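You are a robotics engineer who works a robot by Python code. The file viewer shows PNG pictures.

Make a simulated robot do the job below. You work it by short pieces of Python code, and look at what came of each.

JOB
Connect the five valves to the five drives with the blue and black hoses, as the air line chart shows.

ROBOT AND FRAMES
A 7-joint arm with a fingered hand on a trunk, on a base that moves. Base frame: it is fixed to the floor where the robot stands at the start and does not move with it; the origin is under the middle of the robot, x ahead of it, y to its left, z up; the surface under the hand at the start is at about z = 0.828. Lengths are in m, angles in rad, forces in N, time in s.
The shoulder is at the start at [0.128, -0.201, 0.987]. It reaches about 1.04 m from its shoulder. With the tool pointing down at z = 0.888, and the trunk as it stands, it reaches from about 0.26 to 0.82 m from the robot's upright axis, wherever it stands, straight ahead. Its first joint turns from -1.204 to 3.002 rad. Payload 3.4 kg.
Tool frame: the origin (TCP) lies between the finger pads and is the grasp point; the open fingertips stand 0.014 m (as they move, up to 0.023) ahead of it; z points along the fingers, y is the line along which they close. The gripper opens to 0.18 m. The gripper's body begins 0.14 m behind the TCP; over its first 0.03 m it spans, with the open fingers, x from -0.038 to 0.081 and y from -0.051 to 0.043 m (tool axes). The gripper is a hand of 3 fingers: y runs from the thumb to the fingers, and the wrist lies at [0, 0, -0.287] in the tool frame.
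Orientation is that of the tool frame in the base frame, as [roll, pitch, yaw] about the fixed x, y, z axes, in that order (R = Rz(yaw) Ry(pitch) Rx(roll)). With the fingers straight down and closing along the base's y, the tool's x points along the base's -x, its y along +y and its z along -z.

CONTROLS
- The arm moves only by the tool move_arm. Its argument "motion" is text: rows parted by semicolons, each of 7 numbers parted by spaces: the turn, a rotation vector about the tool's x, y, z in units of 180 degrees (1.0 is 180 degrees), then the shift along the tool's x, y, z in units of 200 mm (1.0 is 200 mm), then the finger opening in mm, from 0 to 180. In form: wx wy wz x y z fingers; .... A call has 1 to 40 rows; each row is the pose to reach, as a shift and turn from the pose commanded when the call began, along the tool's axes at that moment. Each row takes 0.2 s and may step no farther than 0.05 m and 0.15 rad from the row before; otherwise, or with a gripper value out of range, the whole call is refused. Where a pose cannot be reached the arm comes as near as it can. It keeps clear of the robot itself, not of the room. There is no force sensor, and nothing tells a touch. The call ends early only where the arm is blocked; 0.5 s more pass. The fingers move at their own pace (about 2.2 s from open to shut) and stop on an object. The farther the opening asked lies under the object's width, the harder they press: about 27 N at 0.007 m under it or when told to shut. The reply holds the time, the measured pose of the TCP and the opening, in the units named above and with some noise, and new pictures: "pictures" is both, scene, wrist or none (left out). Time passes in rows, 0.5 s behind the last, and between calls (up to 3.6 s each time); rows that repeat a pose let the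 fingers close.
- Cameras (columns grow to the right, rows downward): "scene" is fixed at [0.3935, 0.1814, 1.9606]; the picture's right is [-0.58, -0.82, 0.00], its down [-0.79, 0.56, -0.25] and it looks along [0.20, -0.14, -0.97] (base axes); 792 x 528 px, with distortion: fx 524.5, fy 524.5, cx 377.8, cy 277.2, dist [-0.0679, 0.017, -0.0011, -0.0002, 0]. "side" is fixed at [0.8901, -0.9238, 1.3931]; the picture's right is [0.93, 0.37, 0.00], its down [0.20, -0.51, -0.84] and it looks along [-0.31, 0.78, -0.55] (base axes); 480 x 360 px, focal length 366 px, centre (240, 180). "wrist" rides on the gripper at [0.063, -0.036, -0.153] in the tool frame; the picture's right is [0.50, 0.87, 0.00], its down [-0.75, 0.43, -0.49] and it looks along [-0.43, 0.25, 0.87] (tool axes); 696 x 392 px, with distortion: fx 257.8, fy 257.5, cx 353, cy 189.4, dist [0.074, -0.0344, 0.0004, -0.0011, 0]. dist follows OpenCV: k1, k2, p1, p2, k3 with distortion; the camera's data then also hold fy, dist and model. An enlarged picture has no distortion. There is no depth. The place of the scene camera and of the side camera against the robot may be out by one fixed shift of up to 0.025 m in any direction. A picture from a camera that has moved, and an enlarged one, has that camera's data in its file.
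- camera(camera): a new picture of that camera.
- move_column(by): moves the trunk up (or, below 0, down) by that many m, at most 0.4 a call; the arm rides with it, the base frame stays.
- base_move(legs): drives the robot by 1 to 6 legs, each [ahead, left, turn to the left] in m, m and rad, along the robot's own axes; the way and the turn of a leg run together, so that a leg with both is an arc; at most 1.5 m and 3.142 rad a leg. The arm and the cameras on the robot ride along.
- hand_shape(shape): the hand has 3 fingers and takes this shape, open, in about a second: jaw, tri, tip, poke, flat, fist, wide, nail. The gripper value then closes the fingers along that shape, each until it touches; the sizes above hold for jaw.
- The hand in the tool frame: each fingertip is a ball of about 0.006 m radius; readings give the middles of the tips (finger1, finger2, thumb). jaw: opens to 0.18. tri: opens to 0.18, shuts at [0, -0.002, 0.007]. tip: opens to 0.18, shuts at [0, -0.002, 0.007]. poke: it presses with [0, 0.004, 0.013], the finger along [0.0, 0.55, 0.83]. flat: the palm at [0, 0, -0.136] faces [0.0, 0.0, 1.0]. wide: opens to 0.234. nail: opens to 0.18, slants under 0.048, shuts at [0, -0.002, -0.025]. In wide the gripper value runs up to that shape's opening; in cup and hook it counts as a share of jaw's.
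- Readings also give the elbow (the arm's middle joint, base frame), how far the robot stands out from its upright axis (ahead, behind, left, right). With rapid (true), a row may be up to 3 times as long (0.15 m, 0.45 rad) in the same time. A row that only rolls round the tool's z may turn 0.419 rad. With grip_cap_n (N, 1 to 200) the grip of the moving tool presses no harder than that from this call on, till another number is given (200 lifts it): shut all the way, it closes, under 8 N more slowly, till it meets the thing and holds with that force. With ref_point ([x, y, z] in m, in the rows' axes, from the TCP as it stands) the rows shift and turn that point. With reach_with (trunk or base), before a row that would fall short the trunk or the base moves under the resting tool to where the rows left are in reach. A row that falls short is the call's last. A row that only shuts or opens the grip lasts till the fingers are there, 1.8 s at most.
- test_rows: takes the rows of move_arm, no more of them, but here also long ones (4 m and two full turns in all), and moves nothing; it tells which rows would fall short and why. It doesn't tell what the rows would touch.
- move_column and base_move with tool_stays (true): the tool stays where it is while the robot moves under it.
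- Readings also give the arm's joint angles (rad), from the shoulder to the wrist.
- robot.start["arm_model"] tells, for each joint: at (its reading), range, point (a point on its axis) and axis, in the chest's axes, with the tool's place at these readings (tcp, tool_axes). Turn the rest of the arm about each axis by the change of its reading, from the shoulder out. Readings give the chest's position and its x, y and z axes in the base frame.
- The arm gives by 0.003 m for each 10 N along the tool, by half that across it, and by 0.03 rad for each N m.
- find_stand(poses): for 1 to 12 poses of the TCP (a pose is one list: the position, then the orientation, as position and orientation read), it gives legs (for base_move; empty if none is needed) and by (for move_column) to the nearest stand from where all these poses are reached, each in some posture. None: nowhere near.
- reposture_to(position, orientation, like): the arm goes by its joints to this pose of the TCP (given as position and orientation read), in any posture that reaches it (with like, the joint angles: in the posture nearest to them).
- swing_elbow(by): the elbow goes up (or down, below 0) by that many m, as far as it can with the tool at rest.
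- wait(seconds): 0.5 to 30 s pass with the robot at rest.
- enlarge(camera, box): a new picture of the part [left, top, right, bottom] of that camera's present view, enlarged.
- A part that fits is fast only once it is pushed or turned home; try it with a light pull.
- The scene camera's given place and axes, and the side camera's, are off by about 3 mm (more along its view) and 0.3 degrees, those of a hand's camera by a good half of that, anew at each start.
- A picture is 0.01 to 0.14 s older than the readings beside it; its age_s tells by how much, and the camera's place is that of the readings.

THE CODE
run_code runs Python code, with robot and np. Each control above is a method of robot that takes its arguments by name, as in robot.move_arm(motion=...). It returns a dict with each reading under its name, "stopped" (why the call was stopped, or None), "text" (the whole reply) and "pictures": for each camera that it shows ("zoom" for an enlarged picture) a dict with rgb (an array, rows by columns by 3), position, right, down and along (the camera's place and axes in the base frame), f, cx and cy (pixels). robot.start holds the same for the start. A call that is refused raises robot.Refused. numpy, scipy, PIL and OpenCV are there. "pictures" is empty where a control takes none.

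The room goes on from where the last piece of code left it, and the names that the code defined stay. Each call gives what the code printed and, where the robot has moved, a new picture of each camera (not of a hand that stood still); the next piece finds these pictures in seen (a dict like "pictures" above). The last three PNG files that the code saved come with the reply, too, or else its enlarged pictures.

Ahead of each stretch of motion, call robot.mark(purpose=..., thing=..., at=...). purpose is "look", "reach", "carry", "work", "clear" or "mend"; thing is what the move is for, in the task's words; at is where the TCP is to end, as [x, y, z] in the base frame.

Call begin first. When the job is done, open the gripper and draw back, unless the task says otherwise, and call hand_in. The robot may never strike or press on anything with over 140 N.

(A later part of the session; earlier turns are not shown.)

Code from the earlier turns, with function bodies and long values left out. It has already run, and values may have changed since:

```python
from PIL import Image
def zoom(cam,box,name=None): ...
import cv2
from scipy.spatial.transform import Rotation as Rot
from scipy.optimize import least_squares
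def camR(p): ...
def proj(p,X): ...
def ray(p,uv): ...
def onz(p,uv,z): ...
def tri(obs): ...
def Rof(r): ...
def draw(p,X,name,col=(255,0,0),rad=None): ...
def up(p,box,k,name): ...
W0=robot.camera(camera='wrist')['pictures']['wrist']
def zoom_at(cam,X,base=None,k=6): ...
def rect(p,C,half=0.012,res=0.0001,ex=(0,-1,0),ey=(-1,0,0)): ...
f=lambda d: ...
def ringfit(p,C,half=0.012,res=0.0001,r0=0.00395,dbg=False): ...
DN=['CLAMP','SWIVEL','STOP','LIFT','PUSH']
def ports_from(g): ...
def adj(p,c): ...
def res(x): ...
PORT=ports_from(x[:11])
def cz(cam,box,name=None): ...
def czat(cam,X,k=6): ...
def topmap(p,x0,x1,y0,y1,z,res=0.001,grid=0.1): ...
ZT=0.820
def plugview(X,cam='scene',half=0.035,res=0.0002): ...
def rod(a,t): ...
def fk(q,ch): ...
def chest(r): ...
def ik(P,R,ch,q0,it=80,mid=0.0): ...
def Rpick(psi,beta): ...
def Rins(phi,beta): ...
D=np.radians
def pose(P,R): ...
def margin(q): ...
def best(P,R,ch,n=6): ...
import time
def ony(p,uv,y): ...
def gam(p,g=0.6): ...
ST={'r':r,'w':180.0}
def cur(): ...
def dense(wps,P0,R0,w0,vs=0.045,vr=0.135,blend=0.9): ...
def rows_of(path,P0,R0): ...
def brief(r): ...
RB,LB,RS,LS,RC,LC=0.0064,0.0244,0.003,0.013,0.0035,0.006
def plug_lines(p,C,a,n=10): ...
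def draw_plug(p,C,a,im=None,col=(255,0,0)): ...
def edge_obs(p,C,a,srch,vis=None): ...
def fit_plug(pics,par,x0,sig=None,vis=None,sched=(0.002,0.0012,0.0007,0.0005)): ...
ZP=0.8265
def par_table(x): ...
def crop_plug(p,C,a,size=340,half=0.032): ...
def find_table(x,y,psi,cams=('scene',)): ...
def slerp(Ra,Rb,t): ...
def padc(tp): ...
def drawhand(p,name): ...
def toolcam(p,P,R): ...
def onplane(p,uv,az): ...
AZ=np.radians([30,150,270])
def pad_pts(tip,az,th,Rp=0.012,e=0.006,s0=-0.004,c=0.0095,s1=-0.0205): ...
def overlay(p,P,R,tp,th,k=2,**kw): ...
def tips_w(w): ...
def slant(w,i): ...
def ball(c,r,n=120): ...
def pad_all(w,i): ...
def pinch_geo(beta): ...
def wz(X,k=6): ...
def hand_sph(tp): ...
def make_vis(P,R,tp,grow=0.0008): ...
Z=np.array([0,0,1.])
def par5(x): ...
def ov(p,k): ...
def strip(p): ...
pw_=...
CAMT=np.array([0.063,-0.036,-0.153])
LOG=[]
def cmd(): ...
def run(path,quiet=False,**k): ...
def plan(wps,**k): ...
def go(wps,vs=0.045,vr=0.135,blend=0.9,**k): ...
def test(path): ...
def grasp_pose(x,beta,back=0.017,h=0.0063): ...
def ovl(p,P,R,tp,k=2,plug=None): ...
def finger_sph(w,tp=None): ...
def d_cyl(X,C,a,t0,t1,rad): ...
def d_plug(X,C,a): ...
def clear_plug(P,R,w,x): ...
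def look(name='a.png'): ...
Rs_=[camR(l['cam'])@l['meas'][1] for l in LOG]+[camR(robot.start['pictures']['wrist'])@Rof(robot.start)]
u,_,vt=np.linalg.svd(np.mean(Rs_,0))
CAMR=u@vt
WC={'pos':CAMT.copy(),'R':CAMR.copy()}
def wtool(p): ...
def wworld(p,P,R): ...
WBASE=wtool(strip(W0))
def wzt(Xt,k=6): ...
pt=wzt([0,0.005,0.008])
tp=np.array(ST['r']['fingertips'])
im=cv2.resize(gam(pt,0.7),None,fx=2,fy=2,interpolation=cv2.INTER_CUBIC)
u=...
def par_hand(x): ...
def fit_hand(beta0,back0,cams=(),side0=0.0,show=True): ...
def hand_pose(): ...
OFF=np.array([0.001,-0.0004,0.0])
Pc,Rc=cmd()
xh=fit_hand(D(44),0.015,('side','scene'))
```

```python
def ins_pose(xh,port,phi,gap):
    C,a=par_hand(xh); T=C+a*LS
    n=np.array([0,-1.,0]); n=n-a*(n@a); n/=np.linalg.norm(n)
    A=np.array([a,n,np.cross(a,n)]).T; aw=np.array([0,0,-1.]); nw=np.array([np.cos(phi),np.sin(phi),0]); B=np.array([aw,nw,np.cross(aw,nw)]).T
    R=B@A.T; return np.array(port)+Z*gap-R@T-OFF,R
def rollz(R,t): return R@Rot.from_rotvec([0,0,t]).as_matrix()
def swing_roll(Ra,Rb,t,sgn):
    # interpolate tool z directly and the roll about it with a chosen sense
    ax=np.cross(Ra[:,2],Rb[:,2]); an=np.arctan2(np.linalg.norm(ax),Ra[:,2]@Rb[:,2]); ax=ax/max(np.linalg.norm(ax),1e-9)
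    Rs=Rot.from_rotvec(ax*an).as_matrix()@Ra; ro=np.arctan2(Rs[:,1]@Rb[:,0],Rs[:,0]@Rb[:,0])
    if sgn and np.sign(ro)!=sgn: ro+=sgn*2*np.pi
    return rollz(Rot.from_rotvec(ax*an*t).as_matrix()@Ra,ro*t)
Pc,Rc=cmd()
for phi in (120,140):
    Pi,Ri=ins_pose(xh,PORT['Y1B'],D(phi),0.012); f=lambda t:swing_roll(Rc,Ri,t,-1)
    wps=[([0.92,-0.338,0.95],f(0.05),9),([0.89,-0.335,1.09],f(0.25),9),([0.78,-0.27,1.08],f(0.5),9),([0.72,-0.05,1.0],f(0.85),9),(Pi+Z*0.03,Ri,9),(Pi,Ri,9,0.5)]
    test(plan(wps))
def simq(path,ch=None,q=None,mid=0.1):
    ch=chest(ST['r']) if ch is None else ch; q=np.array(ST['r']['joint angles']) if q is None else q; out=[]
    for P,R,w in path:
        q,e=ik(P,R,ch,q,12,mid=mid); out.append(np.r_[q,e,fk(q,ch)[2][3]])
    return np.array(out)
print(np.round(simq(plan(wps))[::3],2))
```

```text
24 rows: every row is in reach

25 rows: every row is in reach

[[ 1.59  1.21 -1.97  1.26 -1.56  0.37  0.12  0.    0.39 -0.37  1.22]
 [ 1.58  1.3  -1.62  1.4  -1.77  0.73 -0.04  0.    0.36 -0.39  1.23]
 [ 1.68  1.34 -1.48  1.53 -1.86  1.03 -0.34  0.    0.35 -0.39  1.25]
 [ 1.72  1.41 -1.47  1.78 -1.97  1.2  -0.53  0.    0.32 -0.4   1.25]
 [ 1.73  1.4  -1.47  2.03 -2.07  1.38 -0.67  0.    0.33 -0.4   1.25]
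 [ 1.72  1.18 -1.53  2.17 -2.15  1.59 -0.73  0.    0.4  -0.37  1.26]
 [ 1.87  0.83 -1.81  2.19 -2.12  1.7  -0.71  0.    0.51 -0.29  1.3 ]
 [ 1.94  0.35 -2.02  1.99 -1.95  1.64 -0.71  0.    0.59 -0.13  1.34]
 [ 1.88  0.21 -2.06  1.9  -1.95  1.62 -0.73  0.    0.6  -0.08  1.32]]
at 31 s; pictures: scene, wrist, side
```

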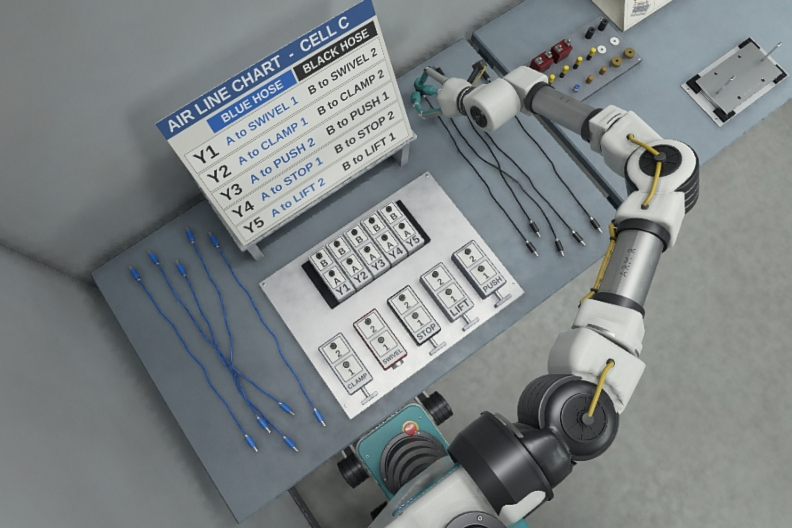

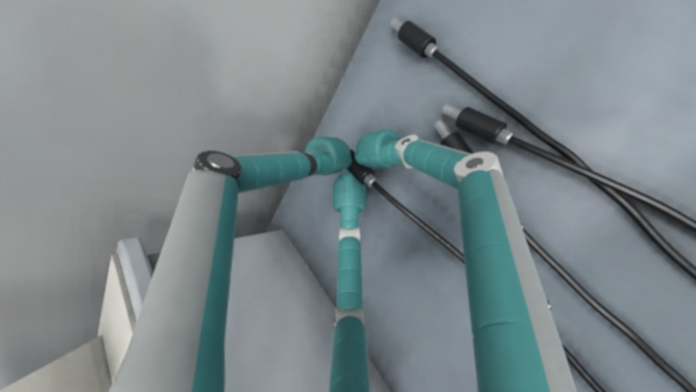

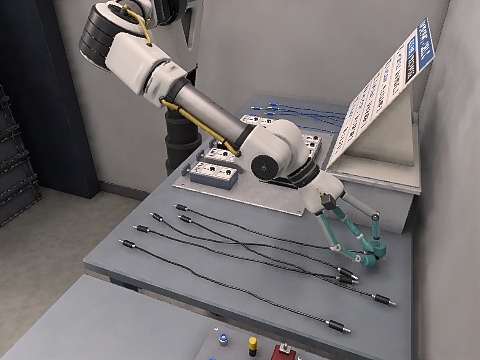

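```python
def d_box(X,lo,hi):
    q=np.maximum(np.array(lo)-X,X-np.array(hi)); return np.linalg.norm(np.maximum(q,0),axis=1)+np.minimum(q.max(1),0)
BOX={'table':((0.365,-0.535,0.79),(1.0,0.53,ZT)),'table2':((0.39,-1.4,0.79),(1.0,-0.55,0.84)),'board':((0.404,-0.237,0.82),(0.761,0.231,0.828)),'valves':((0.612,-0.118,0.82),(0.737,0.113,0.8685)),'vbase':((0.618,-0.138,0.82),(0.737,0.132,0.842)),
'stand':((0.795,-0.215,0.82),(0.99,0.212,0.955)),'wall':((1.02,-2,0),(2,2,3)),'wallL':((-1,0.585,0),(2,2,3))}
for dn in DN: y=PORT[dn+'1'][1]; BOX[dn]=((0.445,y-0.031,0.82),(0.563,y+0.031,0.8605))
FILLED=set()
def d_chart(X):
    o=np.array([0.7986,0,0.953]); u=np.array([0.153,0,0.262]); Lc=np.linalg.norm(u); u/=Lc; n=np.array([u[2],0,-u[0]])
    return d_box(np.c_[(X-o)@u,X[:,1],(X-o)@n],(0,-0.215,0),(Lc,0.21,0.1))
BODY=[((0,0,-0.165),0.03),((0,0,-0.21),0.04),((0,0,-0.25),0.066),((0,0,-0.29),0.072),((0.066,-0.038,-0.165),0.02),((0.045,-0.026,-0.17),0.012)]+[((0.033*np.cos(a),0.033*np.sin(a),-0.157),0.02) for a in AZ]
def clearance(path,skip=(),extra=None,verbose=True):
    res={}
    for i,(P,R,w) in enumerate(path):
        S,rr=finger_sph(max(w,9)); S=np.vstack([S,[b_[0] for b_ in BODY]]); rr=np.r_[rr,[b_[1] for b_ in BODY]]; X=S@R.T+P+OFF
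        ds={k:d_box(X,*v) for k,v in BOX.items()}; ds['chart']=d_chart(X)
        for k,pp in PORT.items():
            if k not in skip: ds[k]=d_cyl(X,pp,Z,-0.01,0.033 if k in FILLED else 0,0.0067)
        for k,v in (extra or {}).items(): ds[k]=d_plug(X,*par_table(v))
        for k,d in ds.items():
            m=(d-rr).min()
            if k not in res or m<res[k][0]: res[k]=(m,i)
    o=sorted(res.items(),key=lambda kv:kv[1][0])
    if verbose: print('clear mm:',[(k,round(v[0]*1000,1),v[1]) for k,v in o[:5]])
    return o
PHI=D(130); Pi,Ri=ins_pose(xh,PORT['Y1B'],PHI,0.012); Rc0=Rc; f=lambda t:swing_roll(Rc0,Ri,t,-1)
wps=[([0.92,-0.338,0.95],f(0.05),9),([0.89,-0.335,1.09],f(0.25),9),([0.78,-0.27,1.08],f(0.5),9),([0.72,-0.05,1.0],f(0.85),9),(Pi+Z*0.03,Ri,9),(Pi,Ri,9,0.5)]
clearance(plan(wps),skip=('Y1B',))
robot.mark(purpose='carry',thing='black hose',at=list(map(float,Pi)))
r=go(wps[:2],vs=0.035)
xh=fit_hand(xh[3],xh[5])
```

```text
clear mm: [('valves', np.float64(32.8), 23), ('Y1A', np.float64(38.5), 23), ('table', np.float64(44.2), 0), ('stand', np.float64(45.5), 22), ('Y2B', np.float64(46.4), 23)]
t 34.3 pos [0.887, -0.3361, 1.0921] ori [-2.55, -0.495, -1.177] w 0.0091 stopped None
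 tips [[0.0096, 0.0047, 0.0076], [-0.0112, 0.0044, 0.0076], [-0.0004, -0.0074, 0.0052]] 
 q [2.162, 1.302, -2.021, 1.52, -1.782, 0.979, -0.262] elbow [0.3505, -0.3886, 1.2926] chest [0.2128, 0.1719, 1.2364]
 err mm [-3.  -1.1  2.1] cam [-2.9 -0.4  0.5] rad [ 0.0001 -0.003   0.0016]
in hand: M [0.0006 0.0047 0.0077] beta 38.4 side -2.6 back 14.0 (10, 0.9) tip [-0.0006 -0.012   0.0288]
at 34 s; pictures: scene, wrist, side, a.png
```

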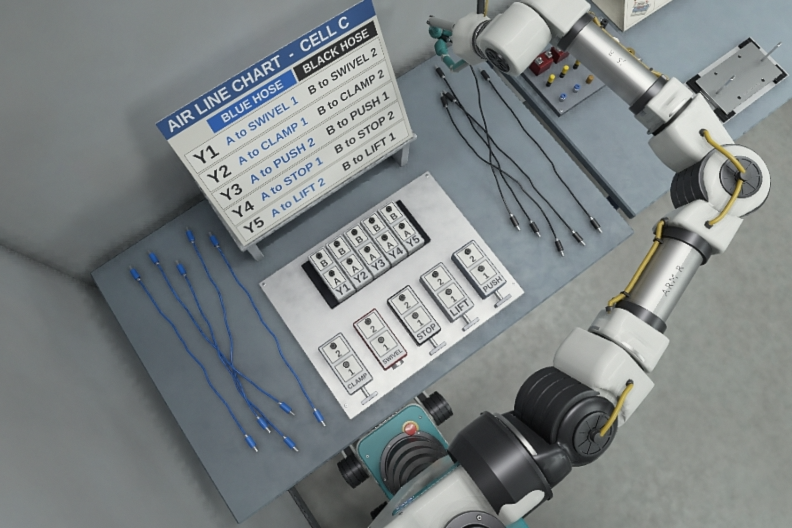

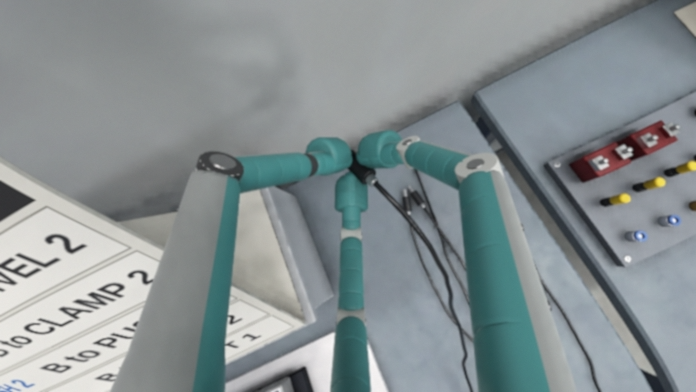

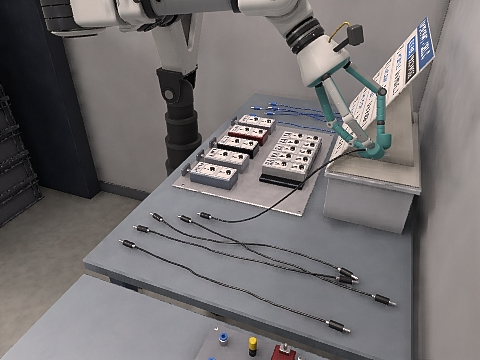

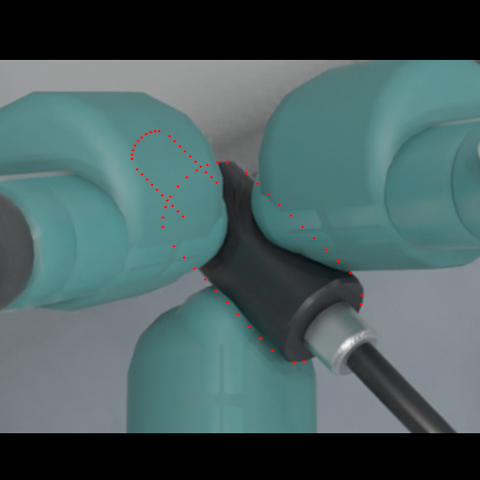

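```python
xh=np.array([0,0.005,0.0072,D(40),0,0.0142])
Pi,Ri=ins_pose(xh,PORT['Y1B'],PHI,0.015); f=lambda t:swing_roll(Rc0,Ri,t,-1)
wps=[([0.90,-0.335,1.165],f(0.35),9),([0.86,-0.315,1.16],f(0.48),9),([0.76,-0.22,1.08],f(0.68),9),([0.72,-0.03,1.0],f(0.92),9),(Pi+Z*0.025,Ri,9,0.7),(Pi,Ri,9,0.4)]
path=plan(wps,vs=0.035); clearance(path,skip=('Y1B',)); t=test(path)
assert 'every row' in t
robot.mark(purpose='carry',thing='black hose',at=list(map(float,Pi)))
r=run(path)
def look3(X,k=6):
    Image.fromarray(gam(czat('side',X,k),0.7)).resize((960,720),Image.BICUBIC).save('a.png'); Image.fromarray(gam(wzt([0,0.002,0.012],4),0.7)).save('b.png'); Image.fromarray(gam(czat('scene',X,k),0.7)).save('c.png')
look3(PORT['Y1B']+Z*0.02)
```

```text
clear mm: [('valves', np.float64(36.5), 24), ('Y1A', np.float64(41.2), 24), ('stand', np.float64(45.4), 23), ('Y2B', np.float64(48.7), 24), ('chart', np.float64(49.0), 23)]
25 rows: every row is in reach

t 43.8 pos [0.7112, 0.0954, 0.9246] ori [2.444, -0.008, 0.703] w 0.0113 stopped None
 tips [[0.0102, 0.0045, 0.0071], [-0.0111, 0.0044, 0.007], [-0.0002, -0.0068, 0.0043]] 
 q [1.906, 0.194, -2.068, 1.838, -1.841, 1.627, -0.641] elbow [0.602, -0.0675, 1.3308] chest [0.2142, 0.1759, 1.2358]
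 err mm [-3.5 -1.   1.7] cam [-3.2 -1.   1. ] rad [ 0.0056 -0.0058  0.0049]
at 44 s; pictures: scene, wrist, side, a.png, b.png, c.png
```

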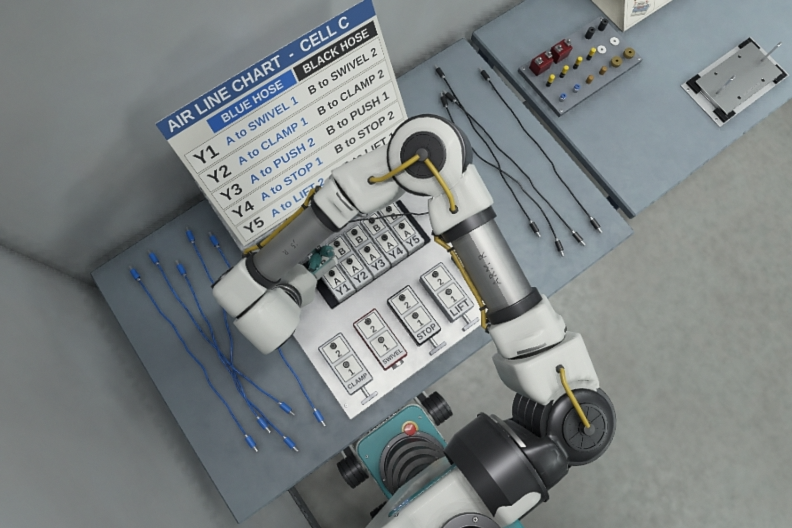

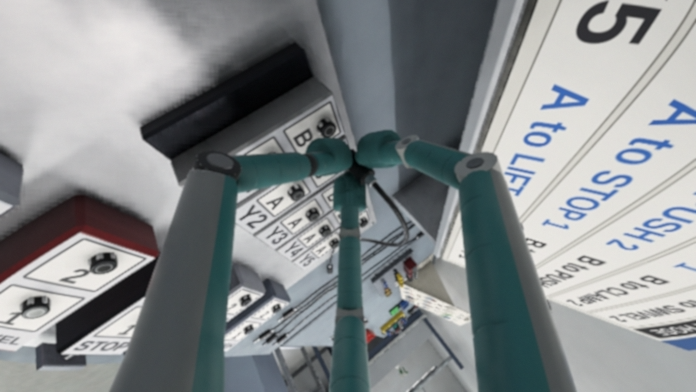

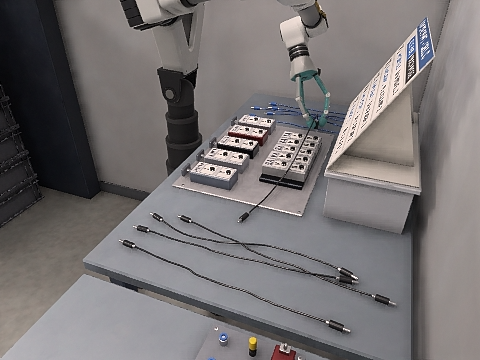

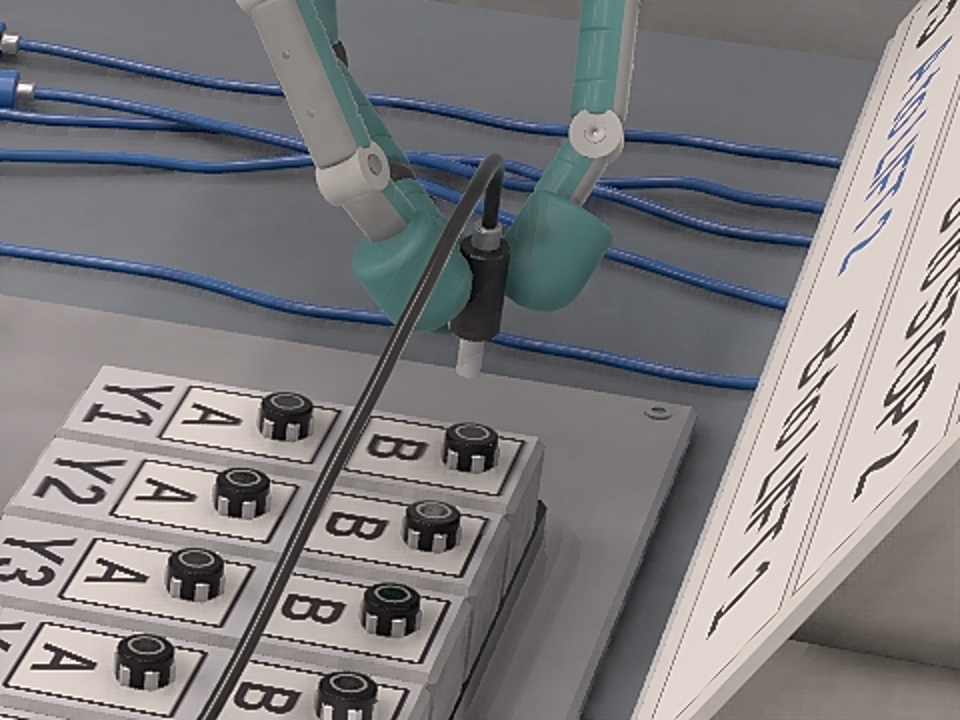

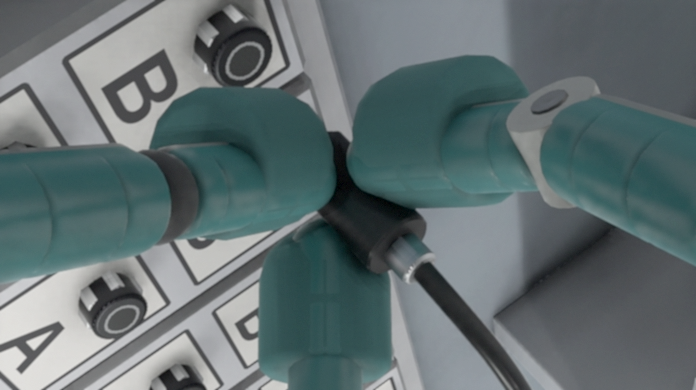

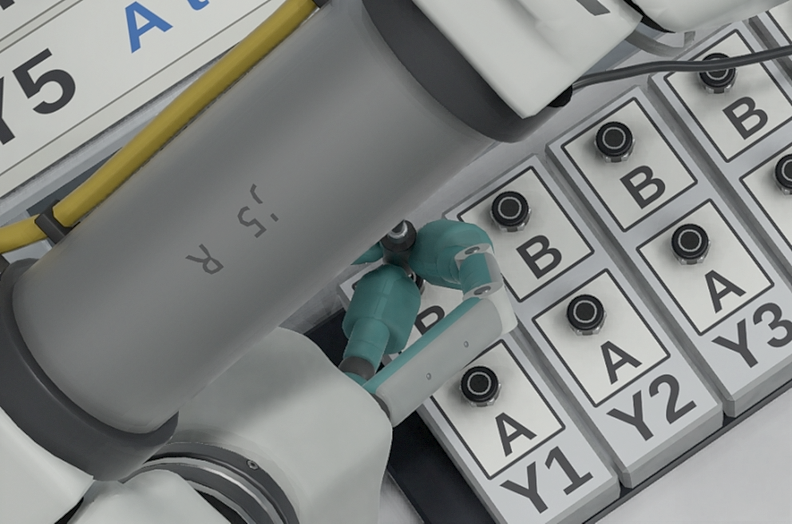

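```python
DIM=np.array([0.0064,0.0244,0.003,0.013,0.0035,0.006,0.0006])
def parts(dim):
    rb,lb,rs,ls,rc,lc,ch=dim
    return [[(-lb,rb-ch),(-lb+ch,rb),(-ch,rb),(0,rb-ch)],[(0,rs),(ls-ch,rs),(ls,rs-ch)],[(-lb-lc,rc-ch),(-lb-lc+ch,rc),(-lb,rc)]]
def basis(a):
    e=np.cross(a,[0.31,0.57,0.76]); e/=np.linalg.norm(e); return e,np.cross(a,e)
PH=np.linspace(0,2*np.pi,48,endpoint=False)
def part_pts(C,a,dim,k,e=None):
    e1,e2=basis(a) if e is None else e; ring=np.cos(PH)[:,None]*e1+np.sin(PH)[:,None]*e2
    return np.vstack([C+a*t+ring*r_ for t,r_ in parts(dim)[k]])
def outline(p,C,a,dim,step=0.0011,which=(0,1,2)):
    pxm=p['f']/((C-p['position'])@p['along']); out=[]; o=np.array(p['position'])
    rb,lb,rs,ls,rc,lc,ch=dim; cyl=[(-lb,0,rb),(0,ls,rs),(-lb-lc,-lb,rc),(-lb-lc-0.015,-lb-lc,0.0024)]
    for k in which:
        X=part_pts(C,a,dim,k); u=proj(p,X); h=cv2.convexHull(u.astype(np.float32),returnPoints=False).ravel(); h2=np.roll(h,-1)
        seg=np.linalg.norm(u[h2]-u[h],axis=1); cs=np.r_[0,np.cumsum(seg)]; s=np.arange(0,cs[-1],step*pxm); i=np.searchsorted(cs,s,side='right')-1; fr=(s-cs[i])/seg[i]
        Xs=X[h[i]]*(1-fr)[:,None]+X[h2[i]]*fr[:,None]; tu=(u[h2[i]]-u[h[i]])/seg[i][:,None]; nu=np.c_[tu[:,1],-tu[:,0]]
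        d=o-Xs; d/=np.linalg.norm(d,axis=1,keepdims=True); ok=np.ones(len(s),bool); tt=np.arange(0,0.04,0.0008)
        Y=(Xs[:,None,:]+tt[None,:,None]*d[:,None,:]).reshape(-1,3)
        for j,c in enumerate(cyl):
            if j!=k: ok&=d_cyl(Y,C,a,*c).reshape(len(s),-1).min(1)>0.0004
        out.append((k,h[i][ok],h2[i][ok],fr[ok],Xs[ok],nu[ok]))
    return out,pxm
def fit2(get,x0,sig,vis=None,sched=(0.002,0.0012,0.0007,0.0005),extra=None,x00=None,thr=0.3):
    # get(x) -> list of (picture, C, a, dim, vis)
    x=np.array(x0,float); x00=x.copy() if x00 is None else x00
    for srch in sched:
        E=[]
        for p,C,a,dim,vs_ in get(x):
            O,pxm=outline(p,C,a,dim); X=np.vstack([o[4] for o in O]); nu=np.vstack([o[5] for o in O]); u=proj(p,X); tu=np.c_[-nu[:,1],nu[:,0]]
            S=max(srch*pxm,2.0); g=np.arange(-S,S+0.01,0.4 if S<8 else 0.8); bl=p['_box']
            if 'bl' not in bl: bl['bl']=cv2.GaussianBlur(np.sqrt(p['rgb'].astype(np.float32)+4),(0,0),0.8 if pxm<4000 else 1.2)
            prof=0
            for off in (-0.0003*pxm,0,0.0003*pxm):
                pts=(u[:,None,:]+g[None,:,None]*nu[:,None,:]+off*tu[:,None,:]).astype(np.float32)
                prof=prof+cv2.remap(bl['bl'],pts[...,0],pts[...,1],cv2.INTER_LINEAR,borderMode=cv2.BORDER_REPLICATE)/3
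            gr=np.linalg.norm(np.gradient(prof,g,axis=1),axis=2); pk=np.zeros_like(gr); pk[:,1:-1]=gr[:,1:-1]*((gr[:,1:-1]>=gr[:,:-2])&(gr[:,1:-1]>=gr[:,2:]))
            j=(np.sqrt(pk)*np.exp(-0.75*(g/S)**2)).argmax(1); st=pk[np.arange(len(X)),j]; H,W=p['rgb'].shape[:2]
            w=np.clip(st/thr,0,1)*(u[:,0]>2)*(u[:,0]<W-3)*(u[:,1]>2)*(u[:,1]<H-3)
            if vs_ is not None: v=vs_(np.array(p['position']),X); w=w*v
            else: v=np.ones(len(X))
            E.append((O,pxm,u+g[j][:,None]*nu,nu,w,basis(a),a,v))
        def f(x):
            out=[]
            for (p,C,a,dim,_),(O,pxm,e,nu,w,(e1,e2),a0,v) in zip(get(x),E):
                Q=rod(np.cross(a0,a)/max(np.linalg.norm(np.cross(a0,a)),1e-12),np.arcsin(min(1,np.linalg.norm(np.cross(a0,a))))); XX=[]
                for k,h,h2,fr,_x,_n in O:
                    X=part_pts(C,a,dim,k,(Q@e1,Q@e2)); XX.append(X[h]*(1-fr)[:,None]+X[h2]*fr[:,None])
                out.append(((proj(p,np.vstack(XX))-e)*nu).sum(1)*w/np.hypot(0.0001*pxm,0.35))
            ed=np.concatenate(out); ed=np.sign(ed)*np.sqrt(np.log1p(ed*ed))
            return np.r_[ed,(x-x00)/sig,[] if extra is None else extra(x)]
        o=least_squares(f,x,x_scale=sig,max_nfev=12); x=o.x
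    qs=[];i=0
    for e in E:
        n=len(e[4]); qs.append((int(e[7].sum()),int(((np.abs(o.fun[i:i+n])<1.1)&(e[4]>0.5)).sum()))); i+=n
    return x,qs,o
def boxed(p): p=dict(p); p['_box']={}; return p
def crop2(p,C,a,size=460,half=0.03,vis=None,g=0.7):
    u0=proj(p,C-a*0.008)[0]; h=half*p['f']/((C-p['position'])@p['along']); k=size/2/h
    M=np.array([[k,0,size/2-u0[0]*k],[0,k,size/2-u0[1]*k]]); im=cv2.warpAffine(gam(p,g),M,(size,size),flags=cv2.INTER_CUBIC)
    X=np.vstack([o[4] for o in outline(p,C,a,DIM)[0]]); v=np.ones(len(X)) if vis is None else vis(np.array(p['position']),X)
    for u,vv in zip((proj(p,X)-u0)*k+size/2,v): cv2.circle(im,(int(u[0]*16),int(u[1]*16)),18,(255,0,0) if vv else (255,200,0),-1,cv2.LINE_AA,4)
    return im
def strip(p): return {a:b for a,b in p.items() if a not in('rgb','_bl','_box')}
ims=[]
for pic,g in [(boxed(pw_),(0.9617,-0.4228,-0.0987)),(boxed(czat('side',np.r_[0.9584,-0.423,ZP])),(0.9584,-0.423,-0.1)),(boxed(czat('scene',np.r_[0.483,0.425,ZP])),(0.4845,0.4256,D(181))),(boxed(czat('scene',np.r_[0.499,0.327,ZP])),(0.4995,0.3265,D(196)))]:
    x,q,o=fit2(lambda x:[(pic,*par_table(x[:3]),x[3:],None)],np.r_[g,DIM],np.r_[.003,.003,.1,[.001]*6,.0003]); print(x[:3],np.round(x[3:]*1000,2),q)
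    ims.append(crop2(pic,*par_table(x[:3]),380))
Image.fromarray(np.hstack(ims)).save('a.png')
```

```text
[ 0.9618 -0.4227 -0.1011] [ 6.5  24.07  2.73 13.43  3.56  6.31  0.66] [(82, 76)]
[ 0.9583 -0.423  -0.1005] [ 6.32 23.86  2.92 12.83  3.34  5.11  0.77] [(104, 100)]
[0.4853 0.426  3.1878] [ 6.31 23.76  2.84 12.46  3.23  6.01  0.53] [(98, 88)]
[0.4997 0.3275 3.4691] [ 6.37 25.62  1.61 13.44  3.29  4.43  0.57] [(98, 54)]
at 44 s; pictures: a.png
```

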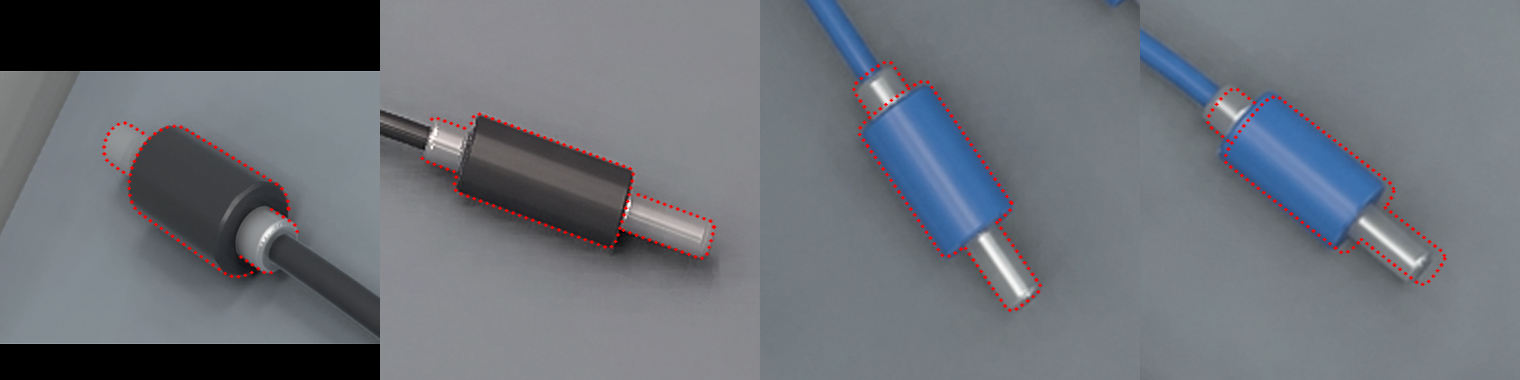

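```python
DIM=np.array([0.0064,0.024,0.0029,0.013,0.00345,0.006,0.0007]); LB=0.024
def hand_pose():
    l=LOG[-1]; R=l['meas'][1]; Pc=l['cam']['position']-R@CAMT
    return (l['meas'][0]+Pc)/2,R
RINGLOG=[]
def locate(nmax=8,verbose=True):
    P,R=hand_pose(); tp=np.array(ST['r']['fingertips']); vis=make_vis(P,R,tp,grow=0.004); b=wworld(WBASE,P,R); obs=[]
    cand=[]
    for k,X in PORT.items():
        d=X-b['position']; u=proj(b,X)[0]; el=-d[2]/np.linalg.norm(d)
        if k in FILLED or d@b['along']<0.03 or not(15<u[0]<680 and 15<u[1]<377) or el<0.3 or not vis(b['position'],X[None])[0]: continue
        cand.append((np.linalg.norm(d),k))
    for _,k in sorted(cand)[:nmax]:
        p=wworld(zoom_at('wrist',PORT[k],b),P,R); X,s_=ringfit(p,PORT[k],half=0.013,res=0.00012)
        if s_>0.72: obs.append((k,strip(p),proj(p,X)[0],s_,X-PORT[k]))
    def f(x):
        P2=P+x[:3]; R2=Rot.from_rotvec(x[3:]).as_matrix()@R; out=[x[:3]/0.0012,x[3:]/0.003]
        for k,p,uv,s_,_ in obs:
            q=wworld(p,P2,R2); out.append((proj(q,PORT[k])[0]-uv)/(0.6+0.0002*q['f']/np.linalg.norm(PORT[k]-q['position'])))
        return np.concatenate(out)
    o=least_squares(f,np.zeros(6),x_scale=0.001,loss='soft_l1'); x=o.x
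    if verbose: print('rings',[(k,np.round(d[:2]*1000,1).tolist()) for k,_,_,s_,d in obs],'\n corr',np.round(x[:3]*1000,1),np.round(x[3:],4),'res',np.round(np.abs(o.fun[6:]).max(),1) if obs else None)
    RINGLOG.append((P,R,obs))
    return P+x[:3],Rot.from_rotvec(x[3:]).as_matrix()@R
def held(xh0,cams=('side','scene'),pose=None,name='a.png',multi=True):
    P,R=locate() if pose is None else pose; tp=np.array(ST['r']['fingertips']); M=(tp[0]+tp[1])/2
    pics=[boxed(wzt(M+[0,0.002,0.002]))]+[boxed(toolcam(czat(c,P+R@M),P,R)) for c in cams]
    vis=make_vis(np.zeros(3),np.eye(3),tp,grow=0.0003)
    def get(x):
        C,a=par_hand(x); return [(p,C+(x[6:9] if i else 0),a,DIM,vis) for i,p in enumerate(pics)]
    sig=np.array([.001,.0015,.001,.2,.08,.004,.0005,.0005,.0005]); best=None
    x00=np.r_[M+[0.0003,0.0008,0.0005],xh0[3:6],0,0,0]
    for db,dk in ([(0,0),(-0.1,0),(0.1,0),(0,0.002),(0,-0.002)] if multi else [(0,0)]):
        x0=x00.copy(); x0[3]+=db; x0[5]+=dk
        x,q,o=fit2(get,x0,sig,sched=(0.0025,0.0015,0.0008,0.0005),x00=x00); sc_=sum(g for n,g in q)
        if best is None or sc_>best[0]: best=(sc_,x,q)
    _,x,q=best; C,a=par_hand(x); T=P+R@(C+a*LS+x[6:9]*0.5); aw=R@a
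    print('in hand M',np.round(x[:3]*1000,1),'beta %.1f side %.1f back %.1f'%(np.degrees(x[3]),np.degrees(x[4]),x[5]*1000),'shift',np.round(x[6:]*1000,1),q,'\n tip',T,'axis',aw)
    Image.fromarray(np.hstack([crop2(p,C_,a_,vis=vis) for p,C_,a_,_,_ in get(x)])).save(name)
    return x[:6],T,aw,(P,R)
t=time.time(); xh,T,aw,HP=held(xh); print(T-PORT['Y1B'],time.time()-t)
```

```text
rings [('Y1B', [-0.8, 1.9]), ('Y2A', [-0.7, 2.2]), ('SWIVEL2', [-0.3, 2.1]), ('Y3A', [-0.9, 2.4]), ('SWIVEL1', [-0.2, 2.3]), ('Y4A', [-1.0, 2.6]), ('Y5B', [-1.4, 3.1])] 
 corr [ 0.6 -1.3  0.5] [-0.001  -0.0006  0.0024] res 0.3
in hand M [0.3 5.5 7.7] beta 44.8 side 1.8 back 14.9 shift [-0.1  0.   0.2] [(30, 27), (66, 60), (27, 16)] 
 tip [0.7181 0.09   0.8943] axis [-0.0234  0.0882 -0.9958]
[-0.0031  0.0005  0.0158] 7.098355770111084
at 44 s; pictures: a.png
```

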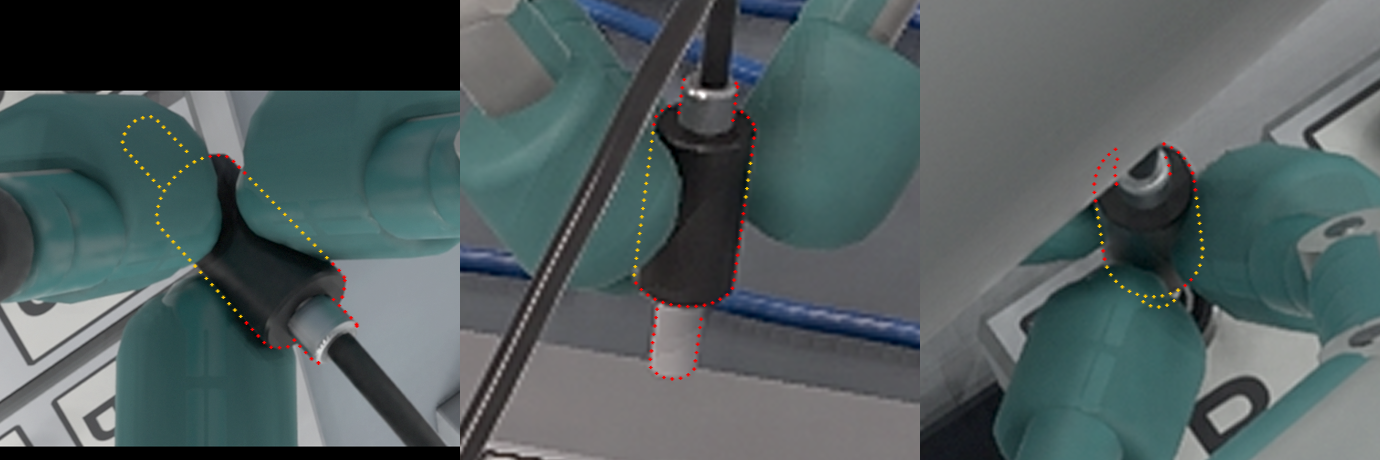

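```python
def corr_pose(T,aw,target,adir=(0,0,-1)):
    adir=np.array(adir,float); adir/=np.linalg.norm(adir); c=np.cross(aw,adir); Q=Rot.from_rotvec(c/max(np.linalg.norm(c),1e-9)*np.arctan2(np.linalg.norm(c),aw@adir)).as_matrix()
    Pc,Rc=cmd(); return np.array(target)+Q@(Pc-T),Q@Rc
Pn,Rn=corr_pose(T,aw,PORT['Y1B']+Z*0.002); Pc,Rc=cmd()
robot.mark(purpose='work',thing='black hose into Y1 B',at=list(map(float,Pn-Z*0.015)))
r=run([((Pc+Pn)/2+Z*0.002,slerp(Rc,Rn,0.6),9),(Pn+Z*0.003,Rn,9),(Pn,Rn,9)])
xh,T,aw,HP=held(xh,multi=False); print(T-PORT['Y1B'])
```

```text
t 45.4 pos [0.714, 0.0978, 0.9085] ori [2.357, 0.038, 0.702] w 0.0113 stopped None
 tips [[0.0096, 0.0051, 0.0078], [-0.0111, 0.0056, 0.0074], [-0.0002, -0.0068, 0.0043]] 
 q [1.869, 0.105, -2.11, 1.773, -1.861, 1.677, -0.625] elbow [0.6084, -0.0322, 1.3198] chest [0.2142, 0.1763, 1.2357]
 err mm [-3.1 -0.6  0.1] cam [-3.8 -0.5  0.5] rad [-0.0023 -0.003   0.0056]
rings [('Y2A', [-0.9, 2.3]), ('SWIVEL2', [0.2, 2.0]), ('SWIVEL1', [0.5, 2.0]), ('Y3A', [-1.0, 2.6]), ('Y4A', [-1.0, 3.2]), ('Y5A', [-1.1, 3.3])] 
 corr [ 0.9 -0.5  0.9] [-0.0002  0.0001  0.0014] res 0.2
in hand M [0.4 5.8 7.9] beta 45.9 side 2.4 back 14.8 shift [-0.1 -0.3  0. ] [(30, 23), (66, 57), (28, 11)] 
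 tip [0.7212 0.0907 0.8804] axis [-0.0079  0.0148 -0.9999]
[0.0001 0.0012 0.002 ]
at 45 s; pictures: scene, wrist, side, a.png
```

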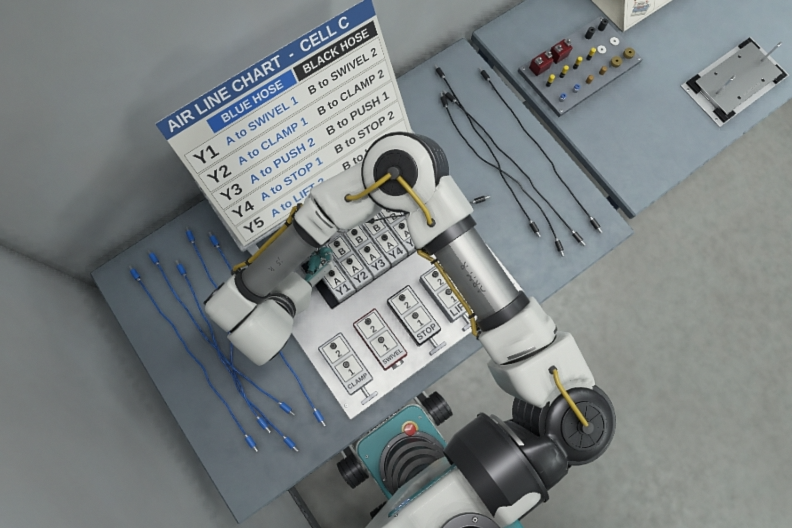

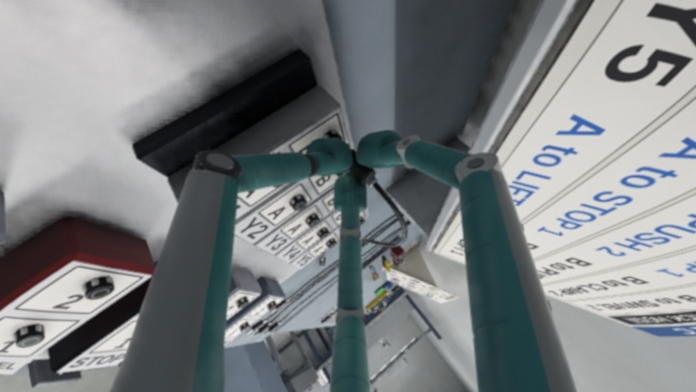

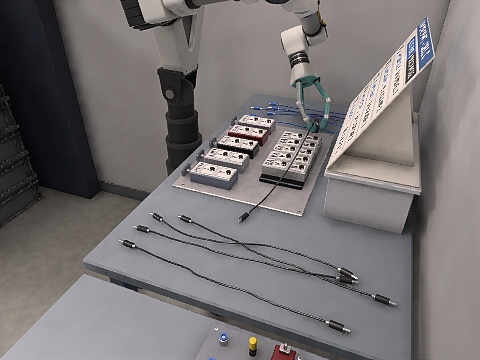

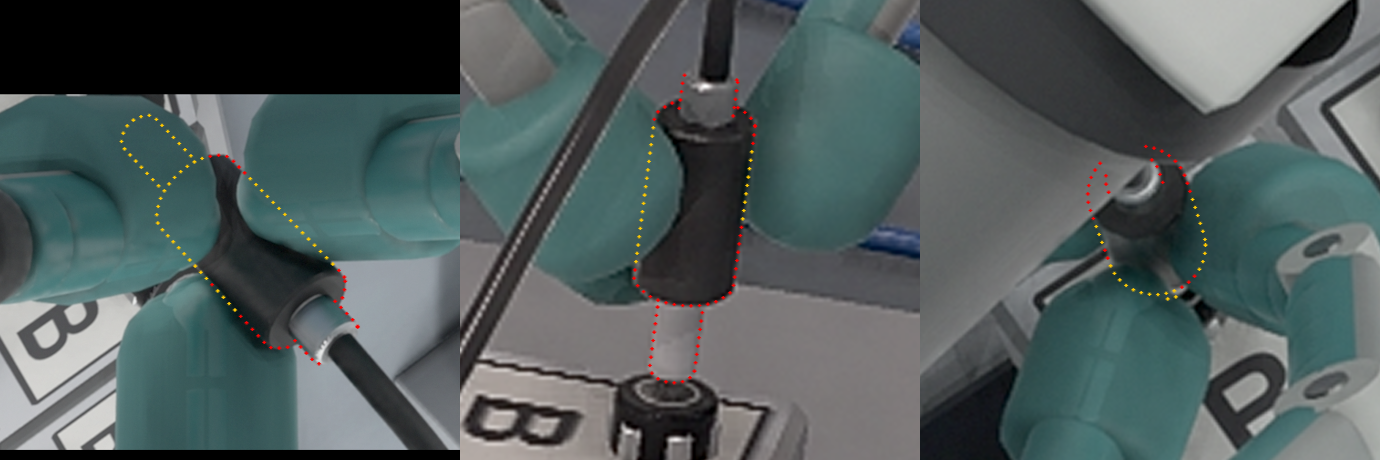

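```python
Pc,Rc=cmd(); Pn=Pc+np.array([0,-0.0008,0])
r=run([(Pn-Z*0.001,Rc,9),(Pn-Z*0.004,Rc,9),(Pn-Z*0.008,Rc,9)])
xh,T,aw,HP=held(xh,cams=('side',),multi=False); print(T-PORT['Y1B'])
```

```text
t 46.4 pos [0.7142, 0.0972, 0.9022] ori [2.355, 0.036, 0.701] w 0.0114 stopped None
 tips [[0.0104, 0.0064, 0.0074], [-0.0107, 0.0059, 0.007], [0.0002, -0.0063, 0.0052]] 
 q [1.857, 0.103, -2.119, 1.772, -1.871, 1.672, -0.618] elbow [0.6075, -0.0335, 1.3114] chest [0.2139, 0.1764, 1.2358]
 err mm [-2.9 -0.4  1.8] cam [-2.9 -1.8  1.6] rad [-0.0026 -0.0058  0.0047]
rings [('Y2A', [-0.1, 2.6]), ('SWIVEL2', [0.9, 2.5]), ('SWIVEL1', [1.4, 2.8]), ('Y3A', [-0.3, 2.8]), ('Y4A', [-0.4, 3.2])] 
 corr [ 0.2 -1.   0.7] [-0.      0.001   0.0018] res 0.2
in hand M [0.1 7.2 7.8] beta 49.2 side 3.7 back 14.6 shift [-0.1 -0.1  0.2] [(31, 26), (72, 62)] 
 tip [0.7211 0.0894 0.875 ] axis [-0.025   0.0731 -0.997 ]
[ 0.     -0.0001 -0.0034]
at 47 s; pictures: scene, wrist, side, a.png
```

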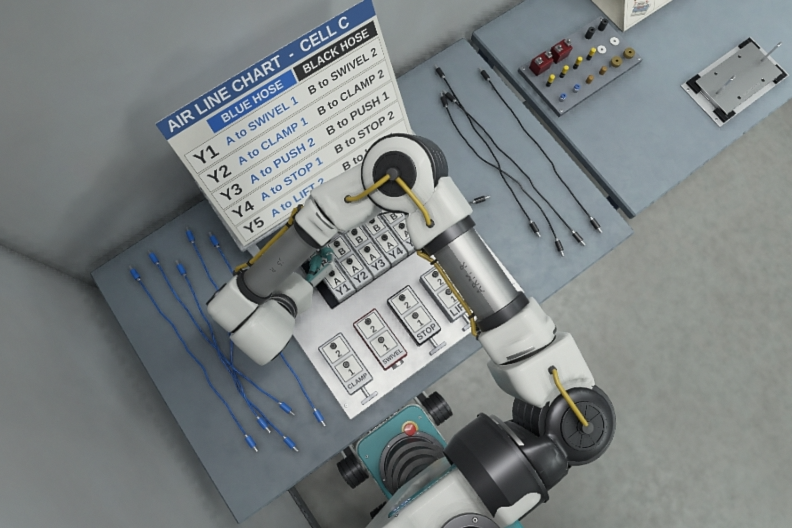

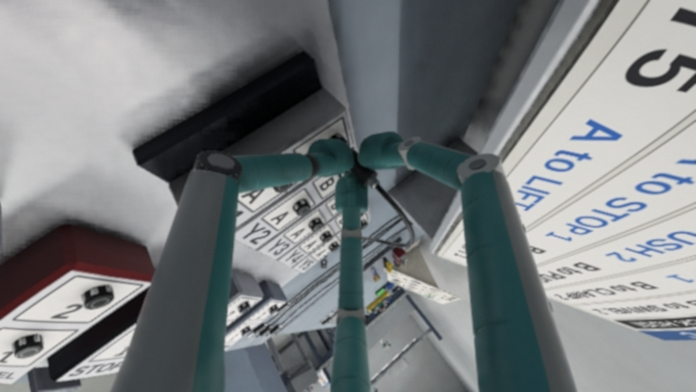

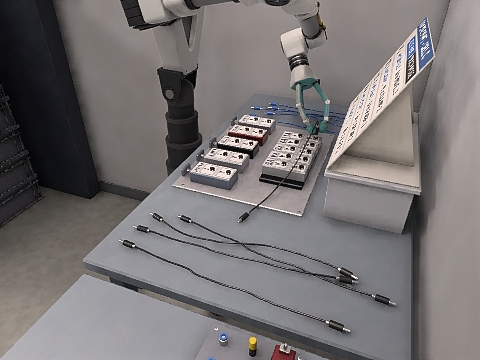

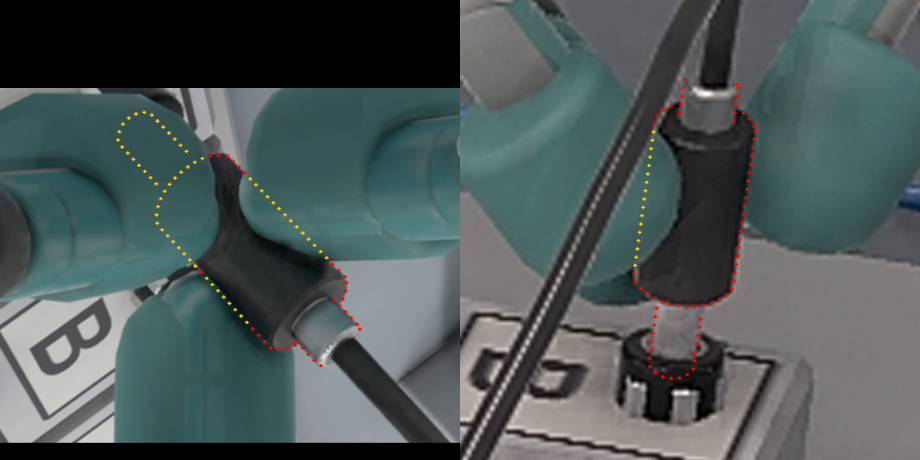

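```python
Pc,Rc=cmd(); d=np.array([aw[0],aw[1],0])*0.027
r=run([(Pc+d*0.5-Z*0.001,Rc,9),(Pc+d-Z*0.002,Rc,9),(Pc+d*1.3-Z*0.004,Rc,9)],grip_cap_n=8)
xh,T,aw,HP=held(xh,cams=('side',),multi=False); print(T-PORT['Y1B'])
```

```text
t 47.8 pos [0.7134, 0.0995, 0.8971] ori [2.356, 0.038, 0.702] w 0.012 stopped None
 tips [[0.0104, 0.0064, 0.0074], [-0.0099, 0.0059, 0.0072], [-0.0004, -0.0045, 0.0036]] 
 q [1.85, 0.094, -2.121, 1.763, -1.873, 1.672, -0.614] elbow [0.6096, -0.0306, 1.3088] chest [0.2146, 0.1765, 1.2364]
 err mm [-2.8 -0.7  0.7] cam [-3.8 -0.9  1.4] rad [-0.0031 -0.0036  0.0057]
rings [('Y2A', [-0.5, 4.8]), ('SWIVEL2', [1.4, 3.7]), ('SWIVEL1', [2.0, 3.6]), ('Y3A', [-0.5, 5.7]), ('Y4A', [-0.6, 6.7])] 
 corr [ 0.6 -1.2  1.7] [-0.0011 -0.0007  0.0005] res 0.1
in hand M [0.4 7.4 7.9] beta 45.8 side 1.3 back 14.0 shift [-0.  -0.   0.1] [(30, 21), (70, 56)] 
 tip [0.7208 0.09   0.872 ] axis [-0.0198 -0.0007 -0.9998]
[-0.0003  0.0005 -0.0064]
at 48 s; pictures: scene, wrist, side, a.png
```

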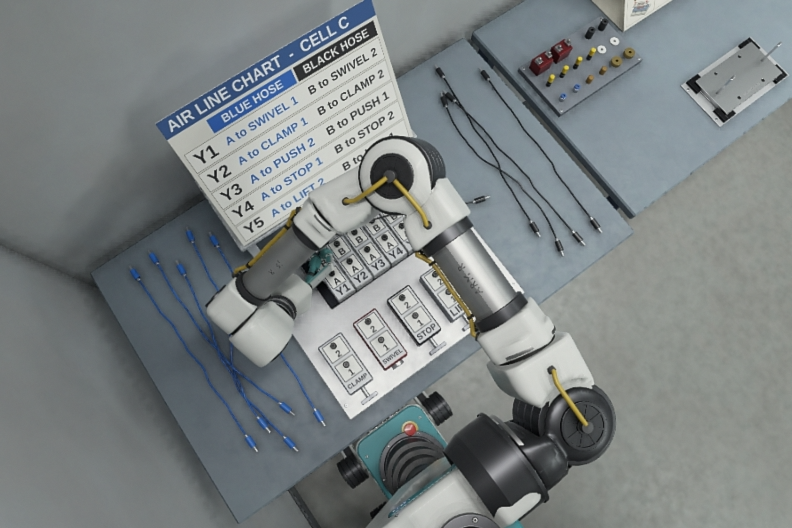

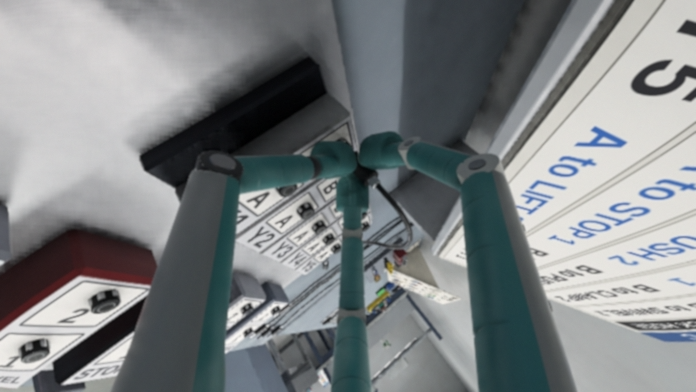

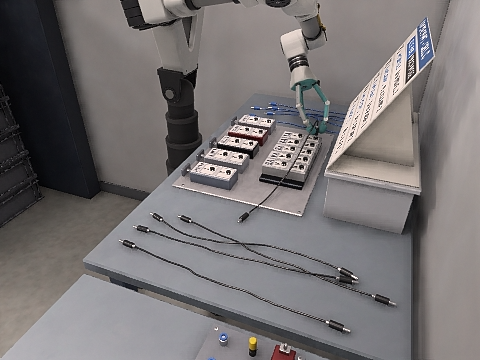

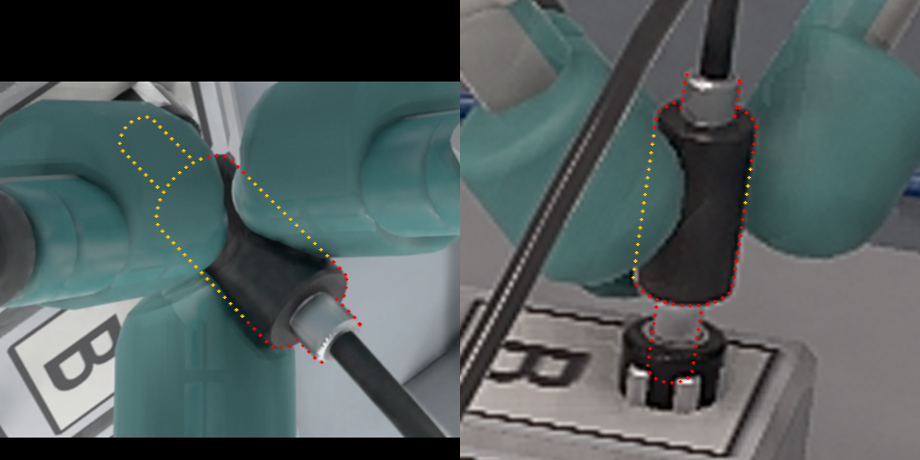

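```python
Pc,Rc=cmd()
r=run([(Pc-Z*0.003,Rc,9),(Pc-Z*0.006,Rc,9),(Pc-Z*0.008,Rc,9)])
xh,T,aw,HP=held(xh,cams=('side',),multi=False); print(T-PORT['Y1B'])
```

```text
t 49.0 pos [0.7123, 0.1002, 0.8907] ori [2.353, 0.037, 0.702] w 0.0098 stopped None
 tips [[0.0073, 0.0041, 0.0059], [-0.0099, 0.0057, 0.0063], [0.0002, -0.0027, 0.004]] 
 q [1.836, 0.087, -2.129, 1.754, -1.883, 1.669, -0.609] elbow [0.6122, -0.0259, 1.3044] chest [0.2128, 0.1764, 1.2359]
 err mm [-3.9  0.   2.3] cam [-3.8  0.8  2.2] rad [-0.0047 -0.0063  0.0058]
rings [('Y1A', [-0.5, 1.9]), ('Y2A', [-0.6, 1.9]), ('SWIVEL2', [-0.1, 2.3]), ('SWIVEL1', [0.2, 2.5]), ('Y3A', [-0.7, 2.0])] 
 corr [ 0.5 -1.5  0.2] [0.0001 0.0009 0.0019] res 0.1
in hand M [-1.7  6.9  6.8] beta 33.1 side -6.0 back 13.4 shift [0.4 0.1 0.3] [(23, 7), (64, 35)] 
 tip [0.7194 0.0839 0.8658] axis [ 0.0277 -0.2498 -0.9679]
[-0.0017 -0.0056 -0.0127]
at 49 s; pictures: scene, wrist, side, a.png
```

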